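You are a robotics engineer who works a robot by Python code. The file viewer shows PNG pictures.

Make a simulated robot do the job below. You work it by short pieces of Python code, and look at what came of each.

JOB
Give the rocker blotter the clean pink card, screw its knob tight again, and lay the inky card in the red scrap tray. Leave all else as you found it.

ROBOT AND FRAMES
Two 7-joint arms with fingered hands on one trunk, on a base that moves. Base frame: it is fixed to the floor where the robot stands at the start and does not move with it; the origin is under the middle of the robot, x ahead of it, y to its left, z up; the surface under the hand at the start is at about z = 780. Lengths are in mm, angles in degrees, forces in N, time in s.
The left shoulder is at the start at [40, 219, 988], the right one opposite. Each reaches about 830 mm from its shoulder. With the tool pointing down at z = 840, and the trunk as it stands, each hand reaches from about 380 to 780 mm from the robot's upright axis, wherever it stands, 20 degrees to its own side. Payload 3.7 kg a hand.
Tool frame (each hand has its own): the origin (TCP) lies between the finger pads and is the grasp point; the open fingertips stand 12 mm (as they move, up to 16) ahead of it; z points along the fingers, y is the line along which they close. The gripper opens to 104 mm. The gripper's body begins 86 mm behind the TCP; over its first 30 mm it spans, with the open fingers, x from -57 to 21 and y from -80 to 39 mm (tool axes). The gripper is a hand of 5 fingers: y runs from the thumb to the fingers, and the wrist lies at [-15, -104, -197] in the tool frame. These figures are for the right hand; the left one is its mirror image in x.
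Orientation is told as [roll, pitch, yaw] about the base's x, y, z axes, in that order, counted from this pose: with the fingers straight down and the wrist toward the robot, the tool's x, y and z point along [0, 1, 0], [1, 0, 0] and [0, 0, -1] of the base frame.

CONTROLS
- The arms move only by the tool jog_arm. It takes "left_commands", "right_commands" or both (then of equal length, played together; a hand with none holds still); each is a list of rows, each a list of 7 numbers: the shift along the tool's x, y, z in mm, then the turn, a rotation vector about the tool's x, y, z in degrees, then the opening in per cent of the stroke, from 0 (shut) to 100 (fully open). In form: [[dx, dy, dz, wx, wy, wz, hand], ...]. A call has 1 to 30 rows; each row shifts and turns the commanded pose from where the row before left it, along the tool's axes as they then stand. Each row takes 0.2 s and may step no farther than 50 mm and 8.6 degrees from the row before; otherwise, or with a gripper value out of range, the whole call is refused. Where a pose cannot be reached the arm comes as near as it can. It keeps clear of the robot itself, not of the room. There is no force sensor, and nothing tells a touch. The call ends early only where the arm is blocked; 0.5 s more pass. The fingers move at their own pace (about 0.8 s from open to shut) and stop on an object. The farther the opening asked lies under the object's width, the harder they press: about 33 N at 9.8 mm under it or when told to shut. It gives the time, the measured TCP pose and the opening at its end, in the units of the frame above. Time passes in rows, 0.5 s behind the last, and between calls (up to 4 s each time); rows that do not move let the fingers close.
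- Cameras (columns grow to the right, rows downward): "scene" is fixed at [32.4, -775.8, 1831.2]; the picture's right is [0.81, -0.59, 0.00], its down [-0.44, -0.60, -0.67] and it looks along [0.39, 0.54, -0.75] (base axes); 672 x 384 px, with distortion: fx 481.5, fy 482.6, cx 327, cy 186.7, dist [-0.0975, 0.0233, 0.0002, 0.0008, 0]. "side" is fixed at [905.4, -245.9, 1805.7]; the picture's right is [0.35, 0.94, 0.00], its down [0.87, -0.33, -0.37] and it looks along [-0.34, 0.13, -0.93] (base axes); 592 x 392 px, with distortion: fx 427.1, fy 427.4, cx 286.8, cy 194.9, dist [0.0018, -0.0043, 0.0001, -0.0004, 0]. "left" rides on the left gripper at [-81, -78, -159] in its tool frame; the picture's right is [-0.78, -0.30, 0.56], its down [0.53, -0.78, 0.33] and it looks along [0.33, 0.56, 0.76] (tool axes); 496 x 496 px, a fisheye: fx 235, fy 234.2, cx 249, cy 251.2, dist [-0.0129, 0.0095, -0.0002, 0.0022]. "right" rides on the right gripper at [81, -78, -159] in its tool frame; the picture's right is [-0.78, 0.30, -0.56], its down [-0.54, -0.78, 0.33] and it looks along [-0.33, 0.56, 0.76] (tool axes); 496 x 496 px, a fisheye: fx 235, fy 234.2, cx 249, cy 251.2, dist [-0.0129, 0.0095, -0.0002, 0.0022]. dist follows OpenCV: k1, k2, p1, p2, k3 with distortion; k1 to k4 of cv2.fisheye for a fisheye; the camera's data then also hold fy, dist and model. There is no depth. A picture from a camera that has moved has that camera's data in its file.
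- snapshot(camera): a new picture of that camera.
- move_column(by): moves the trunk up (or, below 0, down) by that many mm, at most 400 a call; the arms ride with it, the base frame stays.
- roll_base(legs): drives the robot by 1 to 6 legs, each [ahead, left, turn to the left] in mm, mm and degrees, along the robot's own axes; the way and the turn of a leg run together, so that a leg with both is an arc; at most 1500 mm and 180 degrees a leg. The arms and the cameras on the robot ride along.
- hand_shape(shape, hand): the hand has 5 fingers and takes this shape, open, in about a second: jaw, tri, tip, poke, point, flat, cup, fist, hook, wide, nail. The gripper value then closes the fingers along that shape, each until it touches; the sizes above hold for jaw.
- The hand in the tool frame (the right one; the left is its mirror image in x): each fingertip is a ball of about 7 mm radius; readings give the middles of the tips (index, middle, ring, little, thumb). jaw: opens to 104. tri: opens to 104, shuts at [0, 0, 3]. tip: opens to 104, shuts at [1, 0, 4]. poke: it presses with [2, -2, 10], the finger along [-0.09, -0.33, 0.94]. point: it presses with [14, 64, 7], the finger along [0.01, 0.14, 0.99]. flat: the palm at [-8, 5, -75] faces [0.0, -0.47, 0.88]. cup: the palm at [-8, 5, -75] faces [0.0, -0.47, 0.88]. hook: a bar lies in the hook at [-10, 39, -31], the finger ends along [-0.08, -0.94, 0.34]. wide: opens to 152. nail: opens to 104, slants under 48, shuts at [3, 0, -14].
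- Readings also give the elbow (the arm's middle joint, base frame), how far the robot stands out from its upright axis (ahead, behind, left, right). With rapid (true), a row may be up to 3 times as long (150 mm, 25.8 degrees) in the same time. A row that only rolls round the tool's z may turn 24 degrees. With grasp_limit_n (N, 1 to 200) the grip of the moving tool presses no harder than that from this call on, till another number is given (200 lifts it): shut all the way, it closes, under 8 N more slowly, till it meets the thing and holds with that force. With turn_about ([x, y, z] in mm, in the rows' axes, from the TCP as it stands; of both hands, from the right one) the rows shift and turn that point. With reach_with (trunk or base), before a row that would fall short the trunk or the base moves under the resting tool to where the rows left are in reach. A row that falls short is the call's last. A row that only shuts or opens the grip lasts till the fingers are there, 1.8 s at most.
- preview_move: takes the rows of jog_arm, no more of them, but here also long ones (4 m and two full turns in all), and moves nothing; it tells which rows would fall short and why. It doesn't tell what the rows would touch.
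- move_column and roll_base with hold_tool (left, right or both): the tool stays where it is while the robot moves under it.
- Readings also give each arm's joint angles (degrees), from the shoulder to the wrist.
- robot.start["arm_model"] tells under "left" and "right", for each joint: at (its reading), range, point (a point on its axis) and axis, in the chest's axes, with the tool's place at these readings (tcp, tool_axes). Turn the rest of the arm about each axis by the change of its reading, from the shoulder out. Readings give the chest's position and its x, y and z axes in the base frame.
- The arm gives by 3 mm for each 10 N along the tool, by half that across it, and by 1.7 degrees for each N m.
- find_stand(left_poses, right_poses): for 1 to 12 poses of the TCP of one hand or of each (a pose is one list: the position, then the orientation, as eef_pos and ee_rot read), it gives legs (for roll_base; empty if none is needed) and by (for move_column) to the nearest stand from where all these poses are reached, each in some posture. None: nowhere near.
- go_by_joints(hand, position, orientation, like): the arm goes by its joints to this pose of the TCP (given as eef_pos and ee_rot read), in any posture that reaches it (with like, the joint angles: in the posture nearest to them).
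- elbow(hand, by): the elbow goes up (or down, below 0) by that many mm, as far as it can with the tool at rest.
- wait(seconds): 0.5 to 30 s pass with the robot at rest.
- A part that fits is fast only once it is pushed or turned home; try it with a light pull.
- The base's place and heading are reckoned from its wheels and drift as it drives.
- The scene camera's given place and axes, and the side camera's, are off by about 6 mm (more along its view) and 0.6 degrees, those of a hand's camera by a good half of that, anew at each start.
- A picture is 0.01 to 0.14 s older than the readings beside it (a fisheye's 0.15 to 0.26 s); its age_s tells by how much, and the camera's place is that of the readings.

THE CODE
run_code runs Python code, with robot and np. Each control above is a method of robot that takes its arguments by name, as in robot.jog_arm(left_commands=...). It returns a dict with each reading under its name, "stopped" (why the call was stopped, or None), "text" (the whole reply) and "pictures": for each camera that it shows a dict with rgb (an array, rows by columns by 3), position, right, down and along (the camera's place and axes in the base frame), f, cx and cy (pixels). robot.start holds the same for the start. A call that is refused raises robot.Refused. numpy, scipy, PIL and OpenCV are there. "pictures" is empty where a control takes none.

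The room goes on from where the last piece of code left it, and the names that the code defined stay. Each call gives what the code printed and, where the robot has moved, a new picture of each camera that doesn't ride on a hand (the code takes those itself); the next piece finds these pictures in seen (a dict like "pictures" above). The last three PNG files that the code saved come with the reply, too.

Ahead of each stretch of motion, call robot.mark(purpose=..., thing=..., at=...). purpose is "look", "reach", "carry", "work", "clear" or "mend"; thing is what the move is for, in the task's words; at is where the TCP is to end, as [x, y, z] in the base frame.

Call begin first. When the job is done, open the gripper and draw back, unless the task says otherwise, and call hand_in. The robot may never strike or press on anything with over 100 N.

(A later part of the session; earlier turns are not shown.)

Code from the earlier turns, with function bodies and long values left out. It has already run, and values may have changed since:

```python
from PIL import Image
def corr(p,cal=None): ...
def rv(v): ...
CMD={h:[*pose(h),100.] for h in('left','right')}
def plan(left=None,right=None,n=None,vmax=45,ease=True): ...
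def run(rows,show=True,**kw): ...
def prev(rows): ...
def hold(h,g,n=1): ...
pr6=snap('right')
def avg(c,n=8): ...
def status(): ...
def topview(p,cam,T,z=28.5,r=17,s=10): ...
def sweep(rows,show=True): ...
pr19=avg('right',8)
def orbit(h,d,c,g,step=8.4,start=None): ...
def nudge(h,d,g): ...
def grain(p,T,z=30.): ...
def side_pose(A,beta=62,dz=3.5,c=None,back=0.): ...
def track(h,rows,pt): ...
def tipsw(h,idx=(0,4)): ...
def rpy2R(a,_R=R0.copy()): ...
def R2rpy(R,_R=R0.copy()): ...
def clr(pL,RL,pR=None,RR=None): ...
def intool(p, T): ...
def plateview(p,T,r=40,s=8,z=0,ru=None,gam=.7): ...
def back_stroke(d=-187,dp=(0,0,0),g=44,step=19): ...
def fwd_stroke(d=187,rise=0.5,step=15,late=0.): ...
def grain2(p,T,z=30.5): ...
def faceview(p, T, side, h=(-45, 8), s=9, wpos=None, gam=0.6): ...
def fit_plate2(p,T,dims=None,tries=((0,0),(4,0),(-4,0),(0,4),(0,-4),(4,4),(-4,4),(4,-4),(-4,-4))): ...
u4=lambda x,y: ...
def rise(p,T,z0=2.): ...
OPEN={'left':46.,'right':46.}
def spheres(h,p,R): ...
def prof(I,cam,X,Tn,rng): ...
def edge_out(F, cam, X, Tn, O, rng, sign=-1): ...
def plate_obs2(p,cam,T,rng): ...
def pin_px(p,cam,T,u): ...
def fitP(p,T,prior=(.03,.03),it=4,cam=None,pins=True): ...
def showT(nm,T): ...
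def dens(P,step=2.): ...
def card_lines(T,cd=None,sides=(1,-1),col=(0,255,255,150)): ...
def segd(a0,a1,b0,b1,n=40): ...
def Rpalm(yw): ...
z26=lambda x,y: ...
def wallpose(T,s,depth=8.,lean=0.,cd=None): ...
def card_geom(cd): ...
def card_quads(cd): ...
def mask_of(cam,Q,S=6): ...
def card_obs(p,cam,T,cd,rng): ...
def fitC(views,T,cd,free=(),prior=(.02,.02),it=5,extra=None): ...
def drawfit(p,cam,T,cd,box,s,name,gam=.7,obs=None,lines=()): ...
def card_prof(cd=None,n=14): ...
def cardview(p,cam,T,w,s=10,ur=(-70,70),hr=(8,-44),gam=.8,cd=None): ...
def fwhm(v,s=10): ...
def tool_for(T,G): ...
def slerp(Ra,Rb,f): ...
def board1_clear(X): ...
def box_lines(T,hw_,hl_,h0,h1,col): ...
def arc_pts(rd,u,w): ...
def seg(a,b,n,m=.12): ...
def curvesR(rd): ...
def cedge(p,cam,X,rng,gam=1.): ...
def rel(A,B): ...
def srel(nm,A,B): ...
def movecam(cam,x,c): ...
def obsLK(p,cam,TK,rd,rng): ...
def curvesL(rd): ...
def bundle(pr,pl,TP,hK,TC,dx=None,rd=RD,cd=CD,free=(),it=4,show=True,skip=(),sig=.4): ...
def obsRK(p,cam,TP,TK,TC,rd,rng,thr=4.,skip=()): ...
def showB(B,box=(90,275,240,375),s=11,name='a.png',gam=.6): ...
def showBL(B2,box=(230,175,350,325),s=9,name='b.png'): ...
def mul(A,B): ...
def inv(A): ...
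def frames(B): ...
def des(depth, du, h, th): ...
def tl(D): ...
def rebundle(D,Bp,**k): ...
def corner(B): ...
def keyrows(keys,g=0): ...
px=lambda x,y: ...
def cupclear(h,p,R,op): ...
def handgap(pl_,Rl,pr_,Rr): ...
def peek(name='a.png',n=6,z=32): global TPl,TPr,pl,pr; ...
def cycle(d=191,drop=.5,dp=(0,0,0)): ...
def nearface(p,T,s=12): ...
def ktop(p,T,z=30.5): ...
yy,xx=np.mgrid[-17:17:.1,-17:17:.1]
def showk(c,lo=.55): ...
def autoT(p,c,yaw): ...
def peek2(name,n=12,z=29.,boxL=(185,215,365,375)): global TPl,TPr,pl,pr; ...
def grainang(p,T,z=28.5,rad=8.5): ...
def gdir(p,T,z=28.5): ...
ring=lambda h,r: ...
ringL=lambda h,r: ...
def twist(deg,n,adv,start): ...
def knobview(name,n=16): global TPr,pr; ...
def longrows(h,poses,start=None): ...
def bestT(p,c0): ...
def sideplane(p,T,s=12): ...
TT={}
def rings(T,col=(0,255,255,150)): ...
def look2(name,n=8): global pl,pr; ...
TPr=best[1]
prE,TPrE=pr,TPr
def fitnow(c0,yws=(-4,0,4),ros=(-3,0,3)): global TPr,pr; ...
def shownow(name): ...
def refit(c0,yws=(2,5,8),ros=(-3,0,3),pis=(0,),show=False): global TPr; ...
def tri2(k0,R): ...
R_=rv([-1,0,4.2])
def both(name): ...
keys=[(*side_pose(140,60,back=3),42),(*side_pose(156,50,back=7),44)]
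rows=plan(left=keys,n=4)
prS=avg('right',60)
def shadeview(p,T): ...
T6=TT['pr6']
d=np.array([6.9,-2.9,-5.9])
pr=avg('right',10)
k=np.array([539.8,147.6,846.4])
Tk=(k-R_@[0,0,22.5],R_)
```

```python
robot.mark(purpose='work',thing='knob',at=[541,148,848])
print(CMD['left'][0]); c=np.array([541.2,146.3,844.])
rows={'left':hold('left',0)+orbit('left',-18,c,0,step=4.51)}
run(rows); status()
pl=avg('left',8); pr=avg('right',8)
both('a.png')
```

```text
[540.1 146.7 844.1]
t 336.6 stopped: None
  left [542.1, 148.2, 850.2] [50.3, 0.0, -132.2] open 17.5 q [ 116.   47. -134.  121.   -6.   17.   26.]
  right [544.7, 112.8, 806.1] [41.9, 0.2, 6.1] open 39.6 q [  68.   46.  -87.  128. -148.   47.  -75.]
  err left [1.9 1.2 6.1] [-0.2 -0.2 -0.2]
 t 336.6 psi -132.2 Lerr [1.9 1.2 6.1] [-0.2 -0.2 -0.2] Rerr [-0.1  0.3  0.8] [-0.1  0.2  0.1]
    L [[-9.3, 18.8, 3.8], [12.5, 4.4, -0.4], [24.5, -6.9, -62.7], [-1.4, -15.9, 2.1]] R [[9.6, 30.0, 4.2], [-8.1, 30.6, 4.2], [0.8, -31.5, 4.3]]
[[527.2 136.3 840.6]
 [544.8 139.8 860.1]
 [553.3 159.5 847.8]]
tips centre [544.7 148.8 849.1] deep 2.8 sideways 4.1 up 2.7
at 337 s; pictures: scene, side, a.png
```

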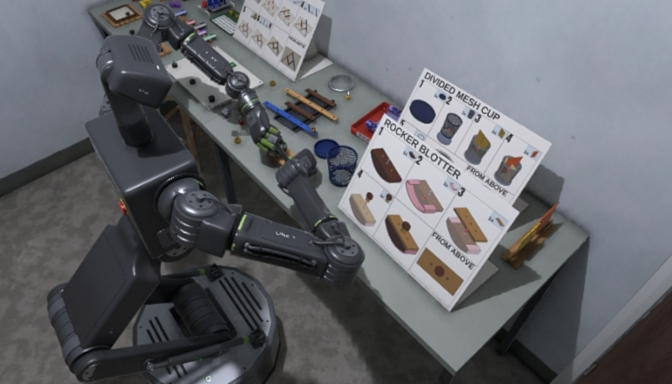

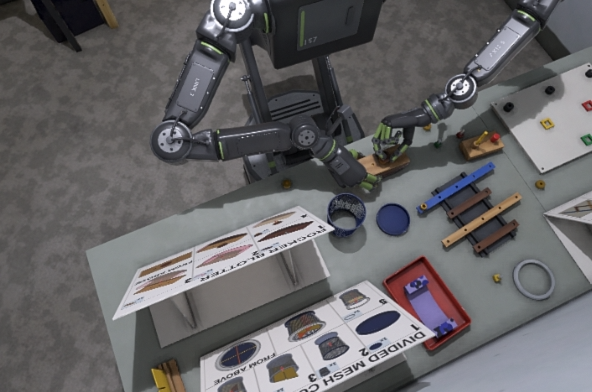

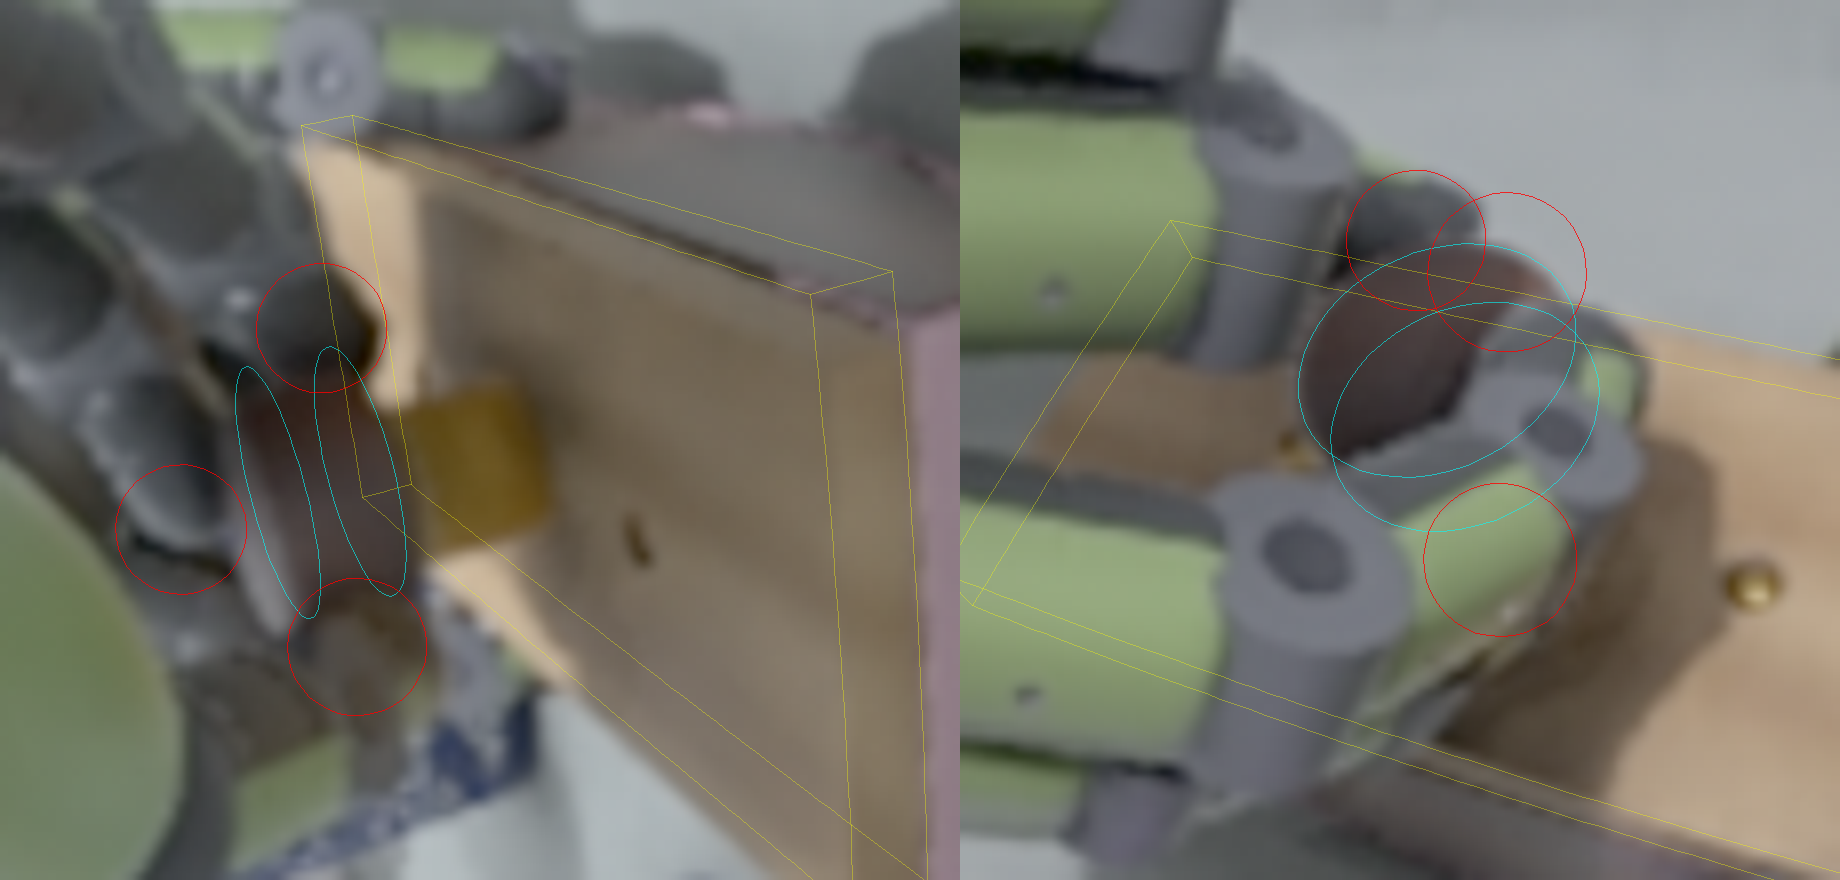

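```python
rows={'left':orbit('left',-22,c,0,step=4.41)}
run(rows); status()
pl=avg('left',8); pr=avg('right',12)
both('a.png')
```

```text
t 338.1 stopped: None
  left [538.0, 147.7, 847.4] [50.0, -0.4, -154.9] open 4.5 q [ 110.   42. -128.  106.   -9.   46.   17.]
  right [546.8, 113.5, 808.0] [42.1, 0.1, 5.9] open 39.8 q [  68.   46.  -87.  127. -147.   47.  -75.]
  err left [-2.6  0.4  3.3] [-0.2  0.4 -0.9]
 t 338.1 psi -154.9 Lerr [-2.6  0.4  3.3] [-0.2  0.4 -0.9] Rerr [2.  1.  2.7] [ 0.1  0.1 -0.1]
    L [[-6.9, 0.4, 0.1], [9.5, 11.2, 4.7], [24.0, -3.2, -66.2], [2.5, 9.2, -7.0]] R [[7.6, 32.0, 4.6], [-9.2, 30.5, 4.2], [8.7, -31.4, 3.6]]
[[535.8 151.5 842.1]
 [532.  134.2 851.7]
 [528.1 147.2 853.9]]
tips centre [531.  145.  850.4] deep -1.3 sideways -9.1 up 4.0
at 338 s; pictures: scene, side, a.png
```

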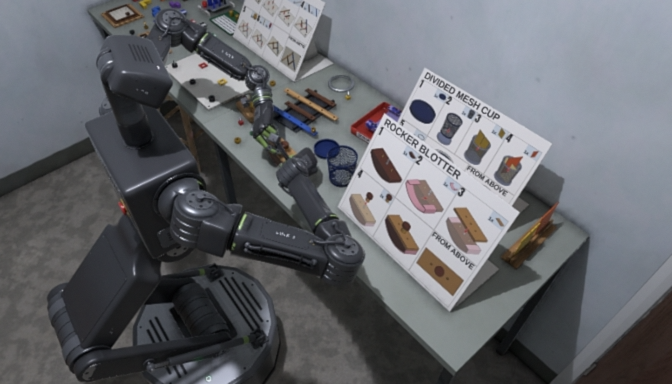

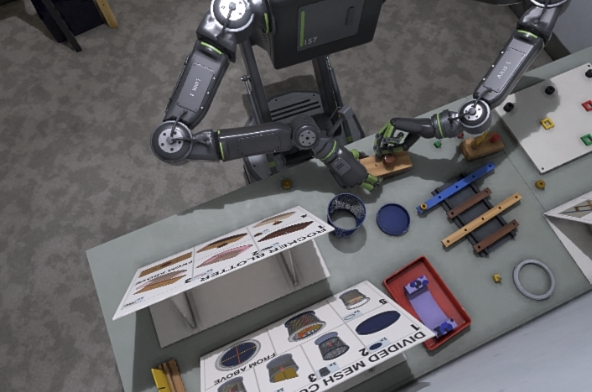

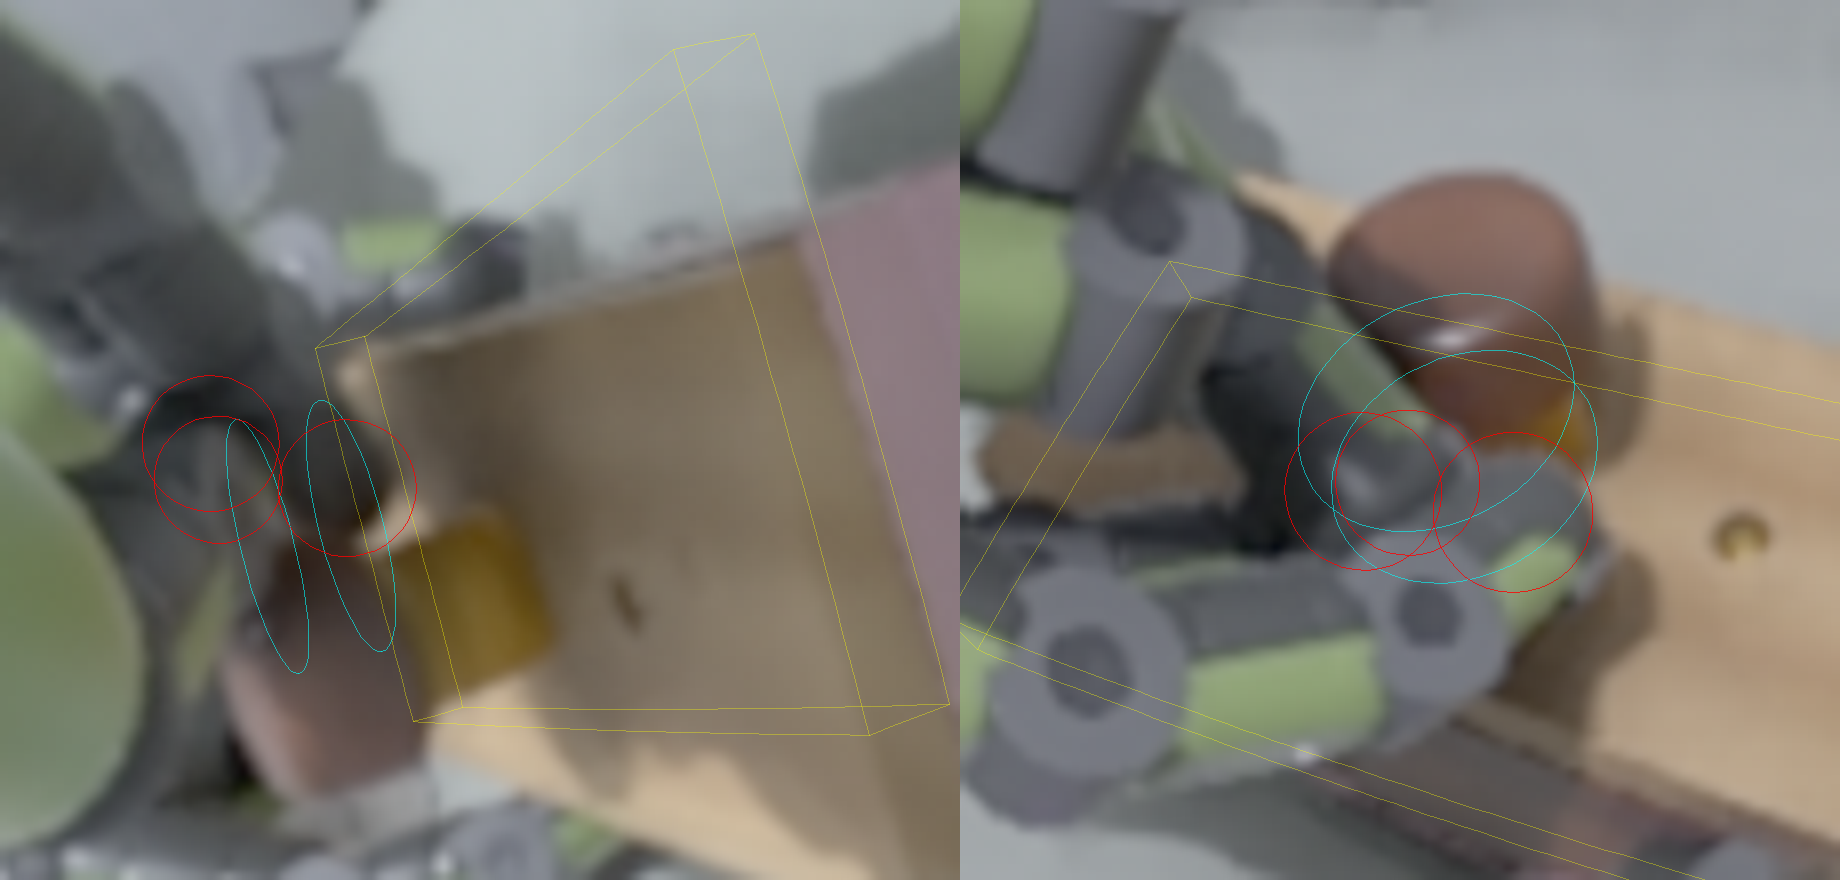

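```python
robot.mark(purpose='clear',thing='knob',at=[523,183,884])
p0,R_0=CMD['left'][:2]; z=R_0[:,2]
keys=[(p0-z*14+[-2,0,0],R_0,25),(p0-z*52,R_0,55)]
rows=plan(left=keys,n=4); print(np.round(rows['left'],1)); sweep(rows); run(rows); status()
pr=avg('right',20); refit([542,147,823.5],yws=(-2,2,5),pis=(0,3),show=True); shownow('a.png'); print(rise(pr,TPr))
```

```text
[[ -0.5   1.5 -10.    0.    0.    0.   17.1]
 [ -0.2   0.5 -16.7   0.    0.    0.   34.7]
 [  0.3  -0.8 -16.8   0.    0.    0.   48.2]
 [  0.4  -1.1  -8.4   0.    0.    0.   55. ]]
closest hands (34.3, 0, 'tipI', 'thumbip')
{('left', 'cam'): (873, 0, [530.0, 356.0, 895.0]), ('left', 'wrist'): (940, 0, [567.0, 326.0, 988.0]), ('left', 'palm'): (887, 0, [514.0, 222.0, 929.0]), ('left', 'litmcp'): (919, 0, [499.0, 162.0, 931.0])}
t 339.7 stopped: None
  left [521.8, 185.9, 882.3] [50.2, -0.1, -154.4] open 56.6 q [ 116.   51. -128.  110.  -13.   51.   23.]
  right [544.9, 112.4, 808.2] [42.3, 0.3, 6.1] open 39.2 q [  68.   46.  -87.  127. -147.   47.  -75.]
  err left [-1.3  2.8  4.7] [-0.2  0.  -0.4]
 t 339.7 psi -154.4 Lerr [-1.3  2.8  4.7] [-0.2  0.  -0.4] Rerr [ 0.1 -0.1  2.9] [0.3 0.3 0.1]
    L [[-8.6, 35.0, 4.6], [7.6, 36.2, 3.9], [24.8, -7.4, -56.2], [-0.1, -37.3, 3.1]] R [[9.2, 30.8, 4.1], [-7.5, 32.5, 4.5], [-4.6, -29.8, 1.5]]
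plate [539.7 148.5 823.6] [ 1.2 -3.4  9.7] (0.1, 101, 1) knob [538.5 147.8 846. ]
plate [539.7 148.5 823.6] [ 1.2 -3.4  9.7] (0.1, 101, 1) knob [538.5 147.8 846.1]
plate [539.8 148.5 823.6] [ 1.3 -3.4  9.7] (0.1, 101, 1) knob [538.5 147.8 846. ]
grain (20.5, 11279)
(0.73, 0.15)
at 340 s; pictures: scene, side, a.png
```

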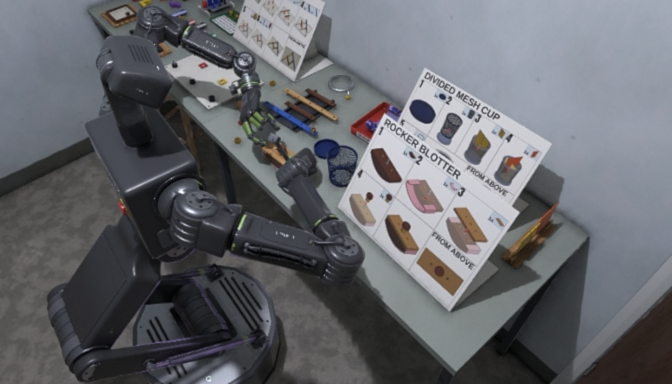

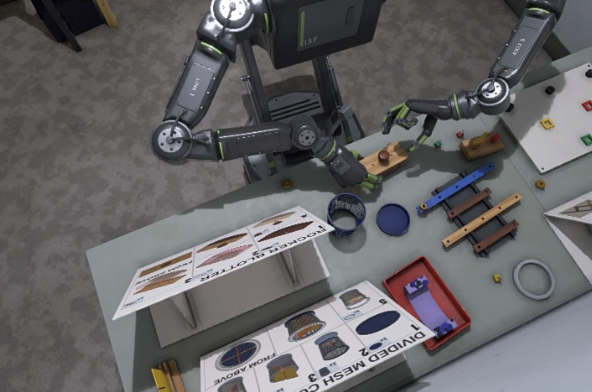

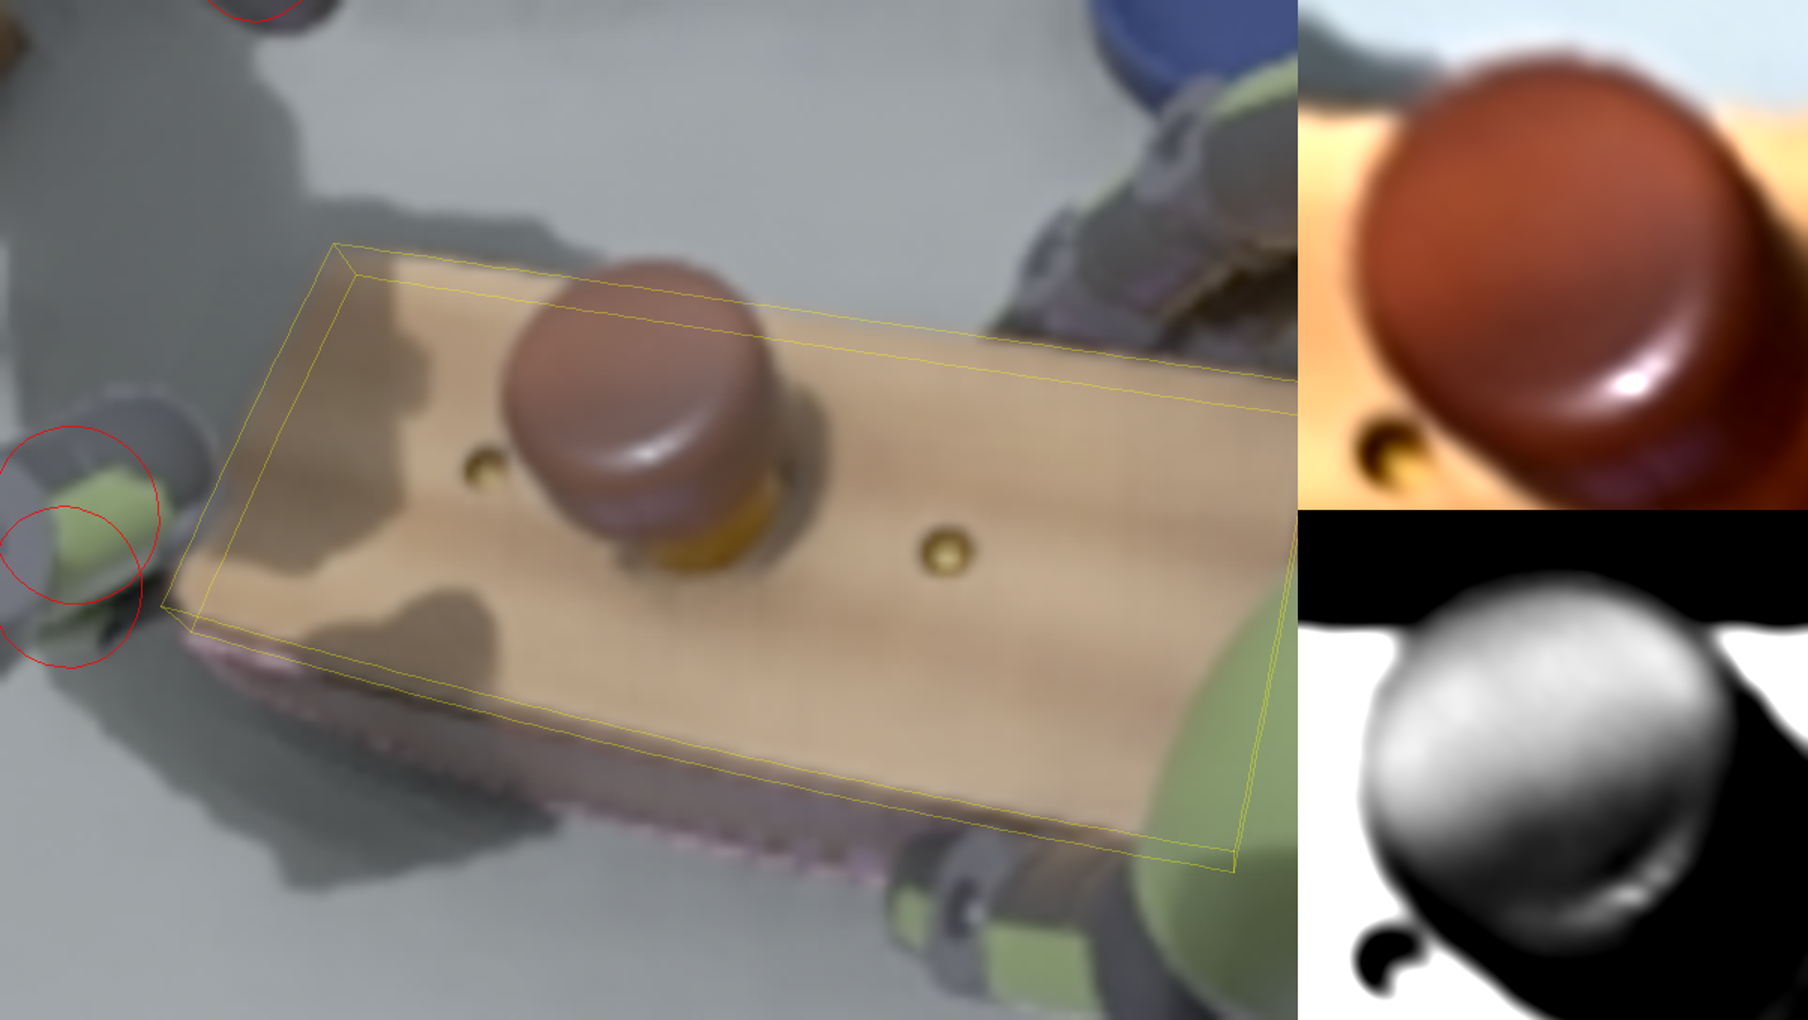

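```python
robot.mark(purpose='work',thing='knob',at=[537,149,848])
kn=np.array([538.3,145.2,842.0]); c=np.array([537.8,146.4,844.])
pS,RS=side_pose(116,50)
rows=plan(left=[(pS-RS[:,2]*12,RS,46),(pS,RS,40)],n=4)
rows['left']+=hold('left',38)+hold('left',0)+orbit('left',20,c,0,step=5.01,start=(pS,RS))
print(np.round(rows['left'],1)); OPEN['left']=40; sweep(rows)
run(rows,grasp_limit_n=13); status()
pl=avg('left',8); pr=avg('right',10); k=np.array([538.5,147.8,846.2]); R_=rv([1.2,-3.4,9.7]); Tk=(k-R_@[0,0,22.5],R_); both('a.png')
```

```text
[[-0.4  1.1  9.8  0.   0.   0.  52.7]
 [-0.4  1.2 16.3  0.   0.   0.  48.9]
 [-0.2  0.6 16.3  0.   0.   0.  44.1]
 [ 0.  -0.1  8.2  0.   0.   0.  40. ]
 [ 0.   0.   0.   0.   0.   0.  38. ]
 [ 0.   0.   0.   0.   0.   0.   0. ]
 [ 0.   0.1  0.   3.8  0.  -3.2  0. ]
 [ 0.   0.1  0.   3.8  0.  -3.2  0. ]
 [ 0.   0.1  0.   3.8  0.  -3.2  0. ]
 [ 0.   0.1  0.   3.8  0.  -3.2  0. ]]
closest hands (22.0, 9, 'tipI', 'thumbip')
{('left', 'cam'): (867, 3, [532.0, 350.0, 889.0]), ('left', 'wrist'): (934, 3, [569.0, 320.0, 982.0]), ('left', 'palm'): (881, 3, [515.0, 216.0, 923.0]), ('left', 'litmcp'): (913, 3, [500.0, 156.0, 925.0])}
t 343.1 stopped: None
  left [537.5, 146.2, 848.9] [50.3, -0.3, -134.4] open 14.7 q [ 113.   48. -130.  121.  -13.   20.   31.]
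  right [546.3, 114.0, 808.4] [42.0, 0.1, 6.4] open 39.5 q [  68.   46.  -87.  128. -147.   46.  -75.]
  err left [ 0.7 -1.1  4.7] [-0.4 -0.  -0.4]
 t 343.1 psi -134.4 Lerr [ 0.7 -1.1  4.7] [-0.4 -0.  -0.4] Rerr [1.5 1.5 3.1] [-0.   0.1  0.4]
    L [[-9.9, 11.3, 4.1], [8.9, 8.9, 2.6], [24.9, -7.4, -61.7], [1.3, -23.7, 3.2]] R [[9.2, 30.8, 4.1], [-8.0, 31.1, 3.1], [1.3, -31.7, 2.8]]
[[527.3 140.3 838.7]
 [536.8 134.5 854.1]
 [556.4 160.8 847.7]]
tips centre [544.2 149.1 847.1] deep 3.2 sideways 5.0 up 0.9
at 343 s; pictures: scene, side, a.png
```

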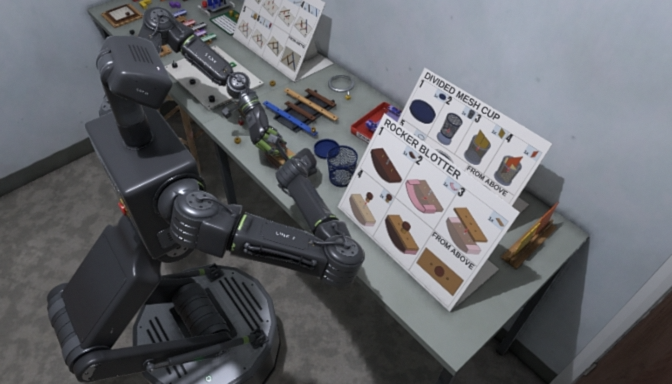

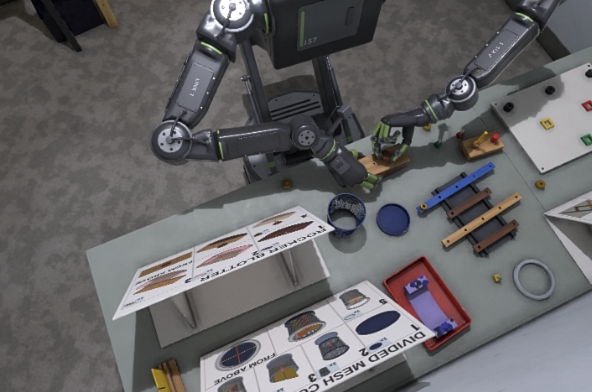

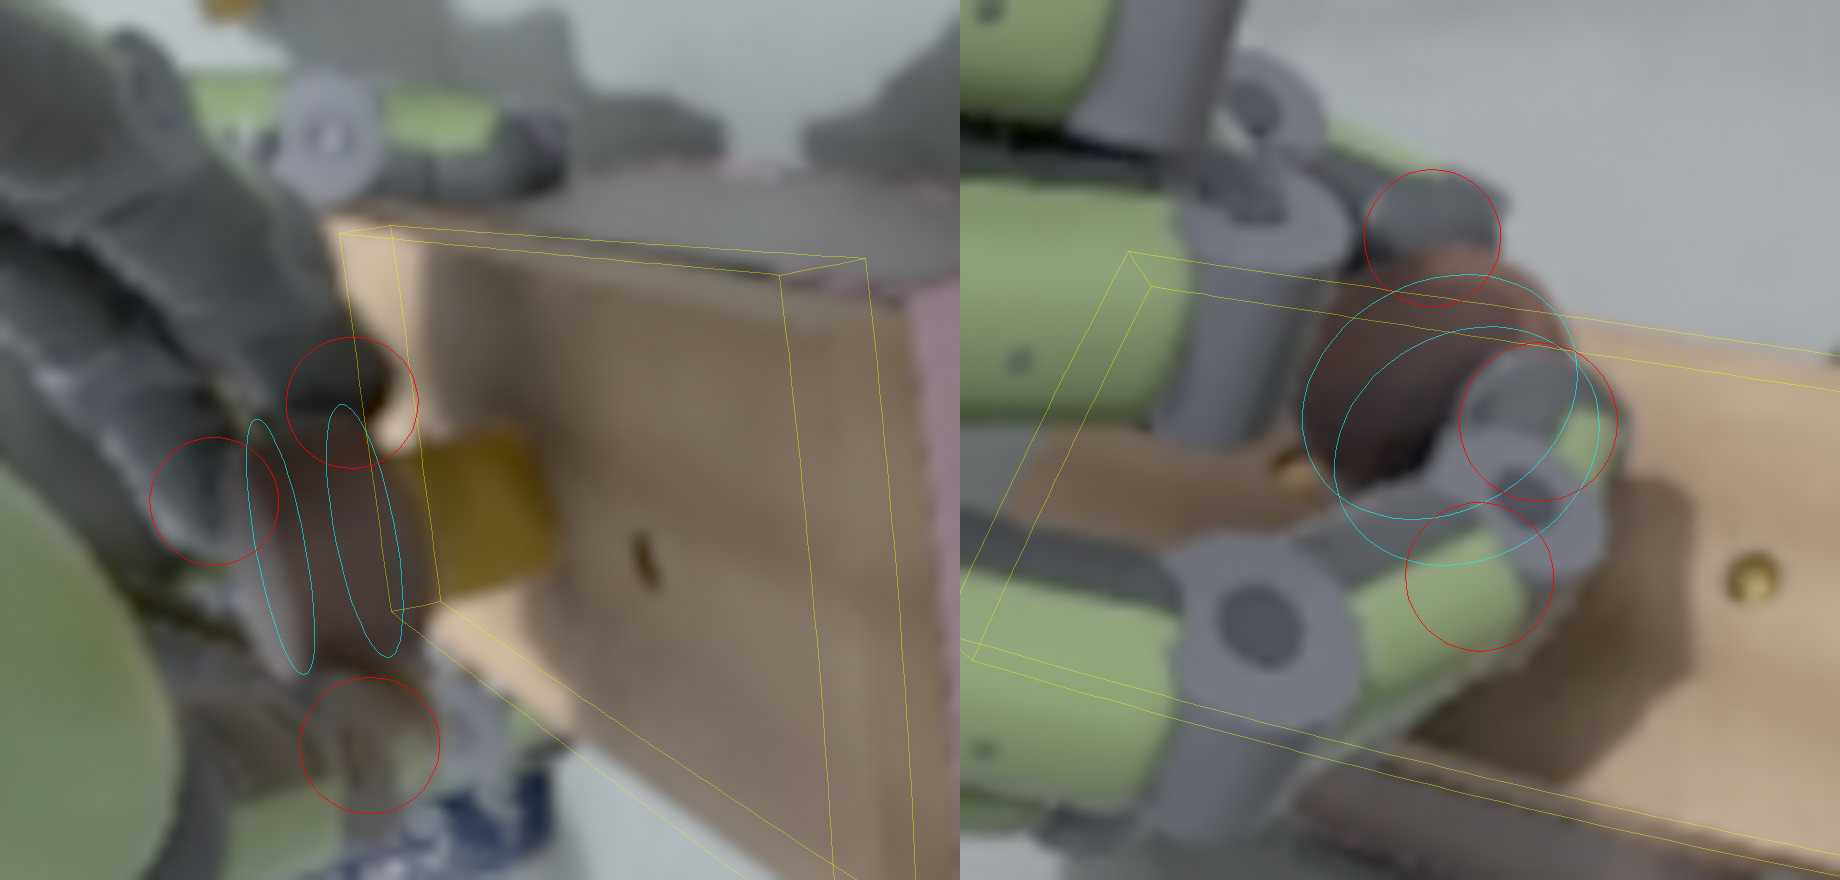

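```python
prS2=avg('right',60); pr=prS2
refit([541,149,823.5],yws=(4,7,10),pis=(0,-3),show=True)
k2=tri2([541,149.5,846.5],TPr[1]); Tk2=(k2-TPr[1]@[0,0,22.5],TPr[1])
def shade2(p,T,cx=-3,cy=3):
    cam=corr(p); I=topview(p,cam,T,z=28.5,r=17,s=10); L=(np.clip(I,0,255)/255)**2.2; m=(xx-cx)**2+(yy-cy)**2<6**2
    outs=[]
    for v in (L[...,0]-L[...,1], (L[...,0]-L[...,2]), L[...,0]/(L[...,1]+L[...,2])):
        lo,hi=np.percentile(v[m],[3,85]); outs.append(np.repeat((np.clip((v-lo)/(hi-lo),0,1)*255)[...,None],3,2))
    return np.hstack([np.clip((I-10)*3.5,0,255)]+outs).astype(np.uint8)
kS=np.array([539.5,148,846.8]); TS=(kS-rv([-1,0,4.2])@[0,0,22.5],rv([-1,0,4.2]))
print(xx[0,0],yy[0,0])
Image.fromarray(np.vstack([shade2(prS2,Tk2,-3,0),shade2(prS,TS,-3,0)])).save('a.png')
```

```text
plate [539.9 149.2 824.8] [-2.8  0.7  5.3] (0.09, 60, 1) knob [540.1 150.3 847.2]
plate [539.9 149.3 824.6] [-2.6  0.4  5.5] (0.1, 61, 1) knob [540.  150.3 847.1]
plate [539.9 149.2 824.6] [-2.6  0.4  5.5] (0.1, 61, 1) knob [540.  150.3 847.1]
grain (2.2, 2896)
R ray at z= 846.6 [538.6 148.  846.6] 0.49 29
R ray at z= 846.6 [538.3 147.6 846.6] 0.45 24
-17.0 -17.0
at 343 s; pictures: a.png
```

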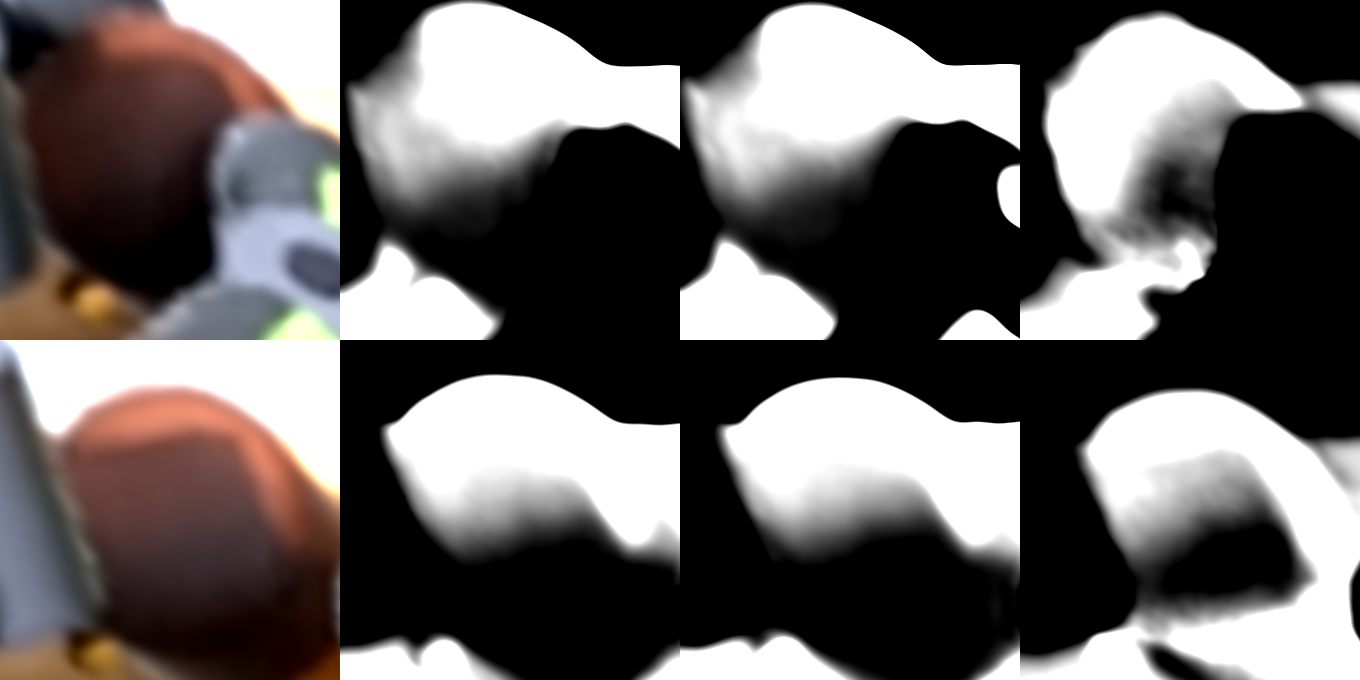

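```python
robot.mark(purpose='clear',thing='knob',at=[510,178,882])
p0,R_0=CMD['left'][:2]; z=R_0[:,2]
rows=plan(left=[(p0-z*52+[2,3,0],R_0,55)],n=4)
for v in rows['left']: v[6]=55.
rows['left']=hold('left',50)+rows['left']; OPEN['left']=56; sweep(rows); run(rows); status()
pr=avg('right',20); refit([540,149,823.5],yws=(3,6,9),pis=(0,-3),show=True); shownow('a.png'); print(rise(pr,TPr))
```

```text
closest hands (15.9, 0, 'tipI', 'thumbip')
{('left', 'cam'): (867, 0, [463.0, 336.0, 889.0]), ('left', 'wrist'): (934, 0, [507.0, 320.0, 982.0]), ('left', 'palm'): (881, 0, [493.0, 204.0, 923.0]), ('left', 'litmcp'): (913, 0, [499.0, 142.0, 925.0])}
t 345.5 stopped: None
  left [511.2, 179.1, 881.5] [50.4, -0.3, -134.5] open 57.3 q [ 124.   56. -136.  127.  -17.   24.   36.]
  right [544.6, 112.6, 807.0] [42.0, 0.2, 6.2] open 39.6 q [  68.   46.  -87.  127. -147.   47.  -75.]
  err left [1.1 1.1 3.8] [-0.5 -0.1 -0.5]
 t 345.5 psi -134.5 Lerr [1.1 1.1 3.8] [-0.5 -0.1 -0.5] Rerr [-0.2  0.1  1.7] [-0.   0.2  0.2]
    L [[-9.0, 35.3, 3.8], [9.1, 34.6, 4.3], [25.0, -7.2, -55.2], [-0.6, -36.0, 2.9]] R [[9.2, 30.8, 4.1], [-8.0, 31.1, 3.1], [1.3, -31.7, 2.8]]
plate [542.2 150.5 822.6] [-2.   0.9  4.6] (0.08, 99, 1) knob [542.5 151.3 845.1]
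plate [542.2 150.5 822.6] [-2.   1.   4.6] (0.09, 104, 1) knob [542.5 151.3 845.1]
plate [542.2 150.5 822.6] [-2.   1.   4.6] (0.09, 104, 1) knob [542.5 151.3 845.1]
grain (21.2, 11279)
(-1.0, 0.09)
at 346 s; pictures: scene, side, a.png
```

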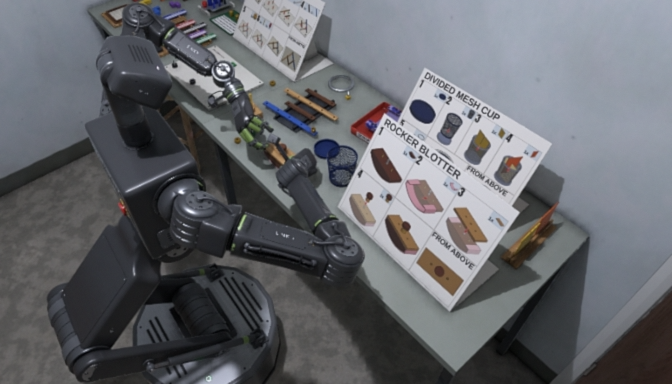

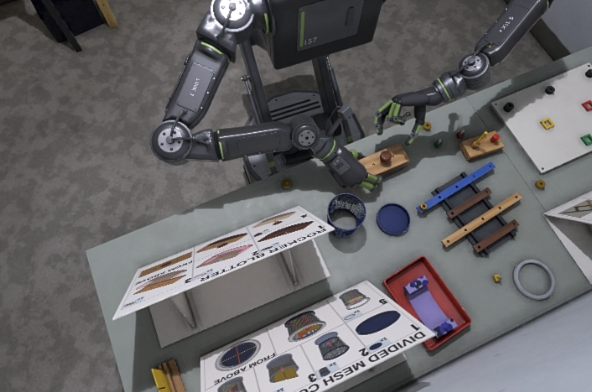

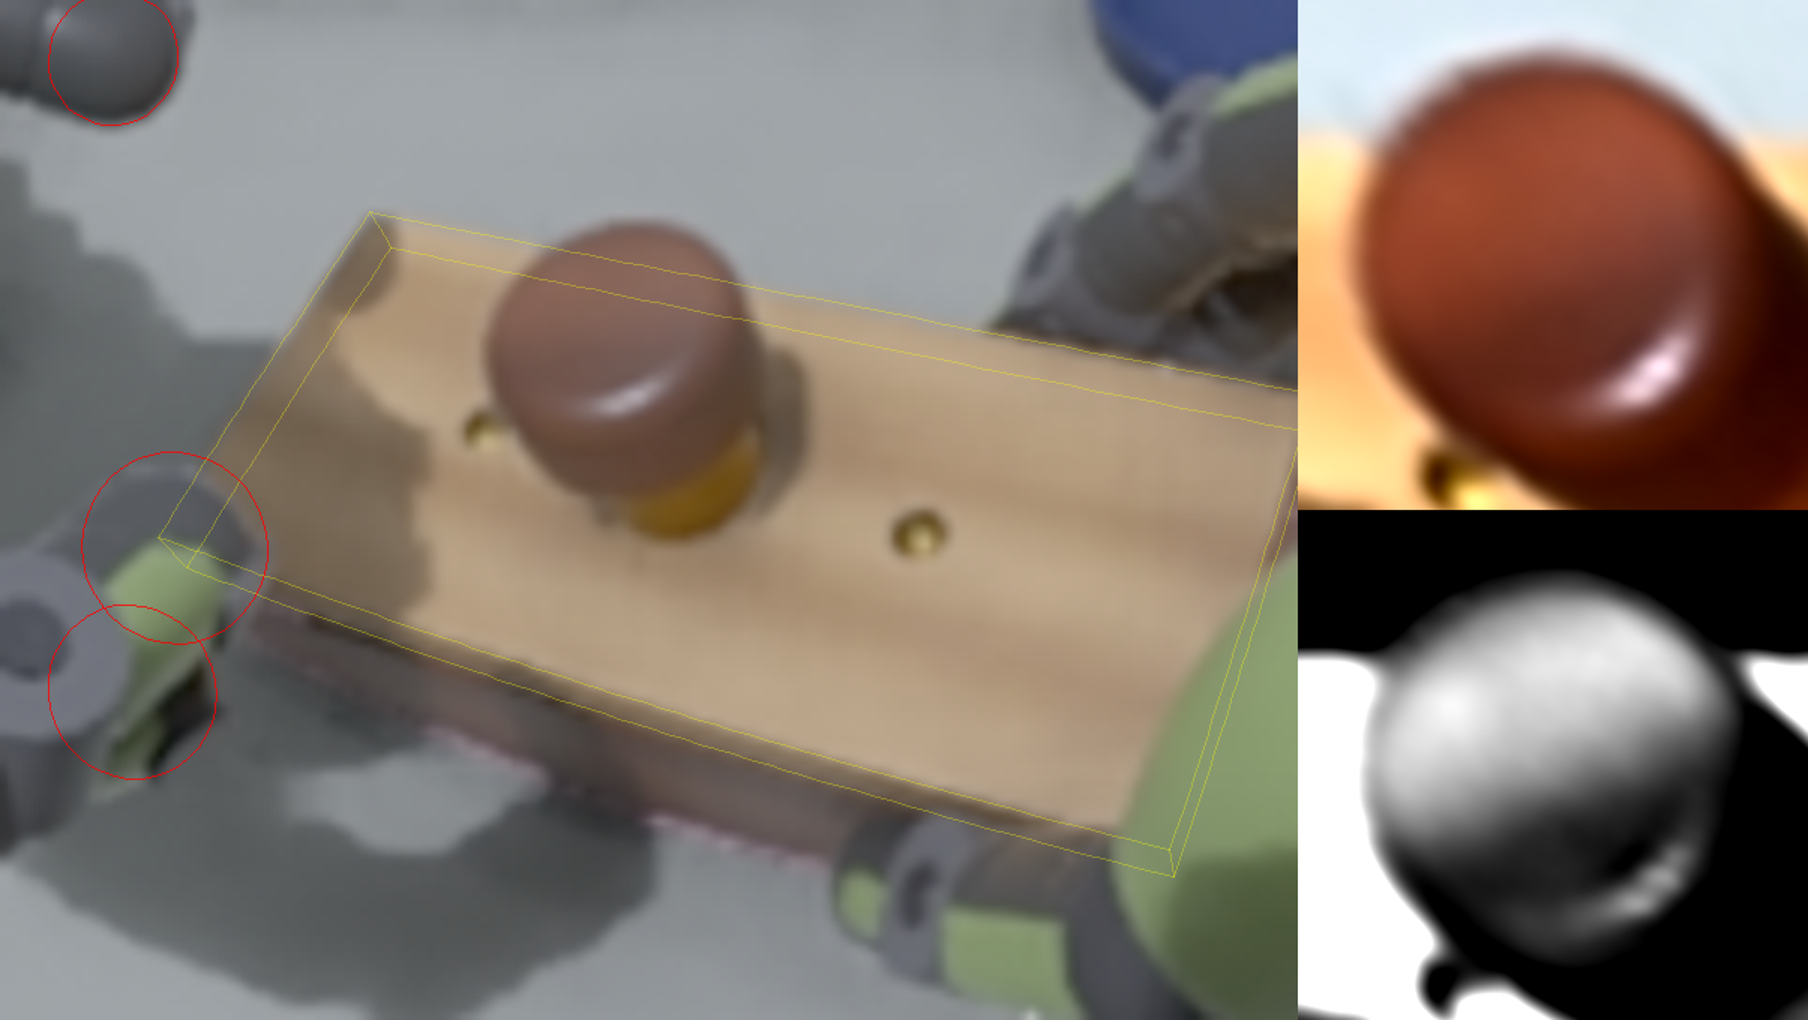

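```python
import linecache,re
ks=[k_ for k_ in linecache.cache if not k_.endswith('.py') or 'piece' in k_ or 'code' in k_]
print(len(ks),ks[:3],ks[-3:])
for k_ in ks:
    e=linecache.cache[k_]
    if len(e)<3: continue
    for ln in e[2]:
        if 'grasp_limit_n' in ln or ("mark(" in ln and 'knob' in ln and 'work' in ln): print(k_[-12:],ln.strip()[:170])
```

```text
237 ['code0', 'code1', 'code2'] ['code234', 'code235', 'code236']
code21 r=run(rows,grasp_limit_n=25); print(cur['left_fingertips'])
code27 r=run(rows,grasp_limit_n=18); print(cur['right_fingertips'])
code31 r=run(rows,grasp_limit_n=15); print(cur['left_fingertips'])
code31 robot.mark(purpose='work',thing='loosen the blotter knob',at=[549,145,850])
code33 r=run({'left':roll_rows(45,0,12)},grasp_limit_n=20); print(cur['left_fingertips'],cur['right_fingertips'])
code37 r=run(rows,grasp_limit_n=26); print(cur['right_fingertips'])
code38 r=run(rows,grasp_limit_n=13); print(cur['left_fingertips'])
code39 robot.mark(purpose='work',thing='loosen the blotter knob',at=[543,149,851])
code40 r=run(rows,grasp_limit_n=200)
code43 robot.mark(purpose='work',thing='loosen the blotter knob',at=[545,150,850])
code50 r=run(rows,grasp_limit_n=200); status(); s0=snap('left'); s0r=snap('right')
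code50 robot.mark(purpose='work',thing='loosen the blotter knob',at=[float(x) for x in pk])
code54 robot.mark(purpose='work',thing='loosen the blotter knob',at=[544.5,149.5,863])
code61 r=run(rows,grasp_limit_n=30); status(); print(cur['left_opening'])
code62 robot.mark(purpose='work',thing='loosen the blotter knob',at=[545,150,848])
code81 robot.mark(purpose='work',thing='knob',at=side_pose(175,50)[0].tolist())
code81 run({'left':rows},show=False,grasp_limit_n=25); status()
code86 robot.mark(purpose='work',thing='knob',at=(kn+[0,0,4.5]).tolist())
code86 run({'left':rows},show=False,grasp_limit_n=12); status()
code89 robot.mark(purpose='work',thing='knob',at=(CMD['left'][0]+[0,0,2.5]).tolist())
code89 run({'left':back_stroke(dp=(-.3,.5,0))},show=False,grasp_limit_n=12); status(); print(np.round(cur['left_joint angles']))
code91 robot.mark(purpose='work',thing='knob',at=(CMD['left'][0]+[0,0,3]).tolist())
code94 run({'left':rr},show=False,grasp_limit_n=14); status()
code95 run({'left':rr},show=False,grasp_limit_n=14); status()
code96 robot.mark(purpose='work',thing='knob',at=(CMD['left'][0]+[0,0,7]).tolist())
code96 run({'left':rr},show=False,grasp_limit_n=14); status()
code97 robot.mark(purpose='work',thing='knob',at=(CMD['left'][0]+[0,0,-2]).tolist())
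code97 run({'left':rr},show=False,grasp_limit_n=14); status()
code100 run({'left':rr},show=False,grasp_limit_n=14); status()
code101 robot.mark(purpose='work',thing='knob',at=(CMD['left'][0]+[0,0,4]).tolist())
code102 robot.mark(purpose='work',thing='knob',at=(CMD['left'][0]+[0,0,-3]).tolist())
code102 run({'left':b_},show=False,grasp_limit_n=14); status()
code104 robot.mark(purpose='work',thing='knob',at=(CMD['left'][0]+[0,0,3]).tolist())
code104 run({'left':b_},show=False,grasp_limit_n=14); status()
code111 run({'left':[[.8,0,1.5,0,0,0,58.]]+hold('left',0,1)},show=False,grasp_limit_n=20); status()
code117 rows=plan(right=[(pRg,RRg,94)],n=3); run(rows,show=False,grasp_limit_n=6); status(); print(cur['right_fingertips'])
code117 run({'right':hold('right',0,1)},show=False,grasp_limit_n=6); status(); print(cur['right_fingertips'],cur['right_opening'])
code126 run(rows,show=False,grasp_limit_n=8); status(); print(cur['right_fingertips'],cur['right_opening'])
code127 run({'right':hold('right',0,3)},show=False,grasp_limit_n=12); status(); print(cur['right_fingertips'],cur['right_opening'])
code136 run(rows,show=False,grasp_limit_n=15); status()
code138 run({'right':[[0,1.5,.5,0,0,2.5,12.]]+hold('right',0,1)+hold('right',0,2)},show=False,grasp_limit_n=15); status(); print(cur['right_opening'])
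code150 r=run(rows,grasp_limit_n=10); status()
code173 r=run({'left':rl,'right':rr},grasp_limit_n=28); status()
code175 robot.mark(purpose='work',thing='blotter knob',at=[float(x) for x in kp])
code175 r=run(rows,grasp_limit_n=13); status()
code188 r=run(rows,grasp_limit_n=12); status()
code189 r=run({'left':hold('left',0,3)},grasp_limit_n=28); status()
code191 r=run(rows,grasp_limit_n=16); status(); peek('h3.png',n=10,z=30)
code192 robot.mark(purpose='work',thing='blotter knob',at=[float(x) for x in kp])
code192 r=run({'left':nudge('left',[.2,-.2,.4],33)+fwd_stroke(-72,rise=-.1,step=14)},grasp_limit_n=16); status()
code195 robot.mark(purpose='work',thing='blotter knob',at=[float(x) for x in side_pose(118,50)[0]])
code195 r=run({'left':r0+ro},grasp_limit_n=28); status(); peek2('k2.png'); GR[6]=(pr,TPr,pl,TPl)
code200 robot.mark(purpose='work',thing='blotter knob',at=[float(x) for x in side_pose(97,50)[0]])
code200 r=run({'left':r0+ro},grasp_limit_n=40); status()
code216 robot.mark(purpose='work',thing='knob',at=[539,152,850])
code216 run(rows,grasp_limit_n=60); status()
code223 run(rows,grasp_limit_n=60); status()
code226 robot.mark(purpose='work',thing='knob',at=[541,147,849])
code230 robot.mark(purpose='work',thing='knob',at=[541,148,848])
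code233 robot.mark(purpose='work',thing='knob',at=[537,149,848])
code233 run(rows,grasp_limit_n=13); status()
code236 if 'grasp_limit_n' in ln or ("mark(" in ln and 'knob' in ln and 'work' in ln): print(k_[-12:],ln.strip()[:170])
at 346 s; pictures: none, as the robot has not moved
```

```python
pR_,RR_=CMD['right'][:2]; pL_,RL_=CMD['left'][:2]
kr=[(pR_+[-1,-8,28],RR_,68),(pR_+[-8,-30,70],RR_,80),(np.array([515.,20.,935.]),rpy2R([32,0,6]),90)]
kl=[(pL_+[0,25,35],RL_,70),(np.array([515.,255.,965.]),side_pose(136,42)[1],90)]
rows=plan(left=kl,right=kr,vmax=38)
rows['right']=hold('right',66)+rows['right']; rows['left']=rows['left']+hold('left',90)
print(len(rows['right'])); OPEN['left']=80; OPEN['right']=75; sweep(rows); prev(rows)
p_,Rq=pR_.copy(),RR_.copy()
for v in rows['right']:
    p_=p_+Rq@np.array(v[:3]); Rq=Rq@rv(v[3:6]); print(p_.round(0),round(v[6]),cupclear('right',p_,Rq,v[6]*1.04))
```

```text
7
closest hands (65.3, 0, 'tipM', 'thenar')
{('left', 'cam'): (912, 0, [436.0, 374.0, 934.0]), ('left', 'wrist'): (979, 0, [481.0, 358.0, 1027.0]), ('left', 'palm'): (926, 0, [466.0, 242.0, 968.0]), ('left', 'litmcp'): (958, 0, [472.0, 180.0, 970.0]), ('right', 'cam'): (966, 0, [467.0, 53.0, 988.0]), ('right', 'wrist'): (894, 0, [456.0, -41.0, 942.0]), ('right', 'palm'): (831, 0, [543.0, 30.0, 873.0]), ('right', 'litmcp'): (814, 0, [583.0, 34.0, 826.0])}
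7 rows: every row is in reach
left fingertips at the last pose, as now bent (base frame): [[489.0, 234.0, 961.0], [498.0, 224.0, 973.0], [508.0, 274.0, 1027.0], [511.0, 272.0, 1040.0], [543.0, 280.0, 967.0]]
right fingertips at the last pose, as now bent (base frame): [[546.0, 33.0, 938.0], [547.0, 19.0, 929.0], [518.0, -36.0, 980.0], [518.0, -48.0, 977.0], [485.0, 20.0, 935.0]]
[545. 112. 805.] 66 [(20.0, 'litmcp'), (24.0, 'palm')]
[544. 108. 824.] 46 [(18.0, 'litmcp'), (27.0, 'palm')]
[541.  95. 854.] 74 [(16.0, 'litmcp'), (42.0, 'palm')]
[535.  78. 881.] 81 [(33.0, 'litmcp'), (43.0, 'litpip')]
[528.  58. 905.] 85 [(50.0, 'tipM'), (54.0, 'litpip')]
[520.  34. 926.] 88 [(56.0, 'tipM'), (69.0, 'tipI')]
[515.  20. 935.] 90 [(62.0, 'tipM'), (74.0, 'tipI')]
at 346 s; pictures: scene, side
```

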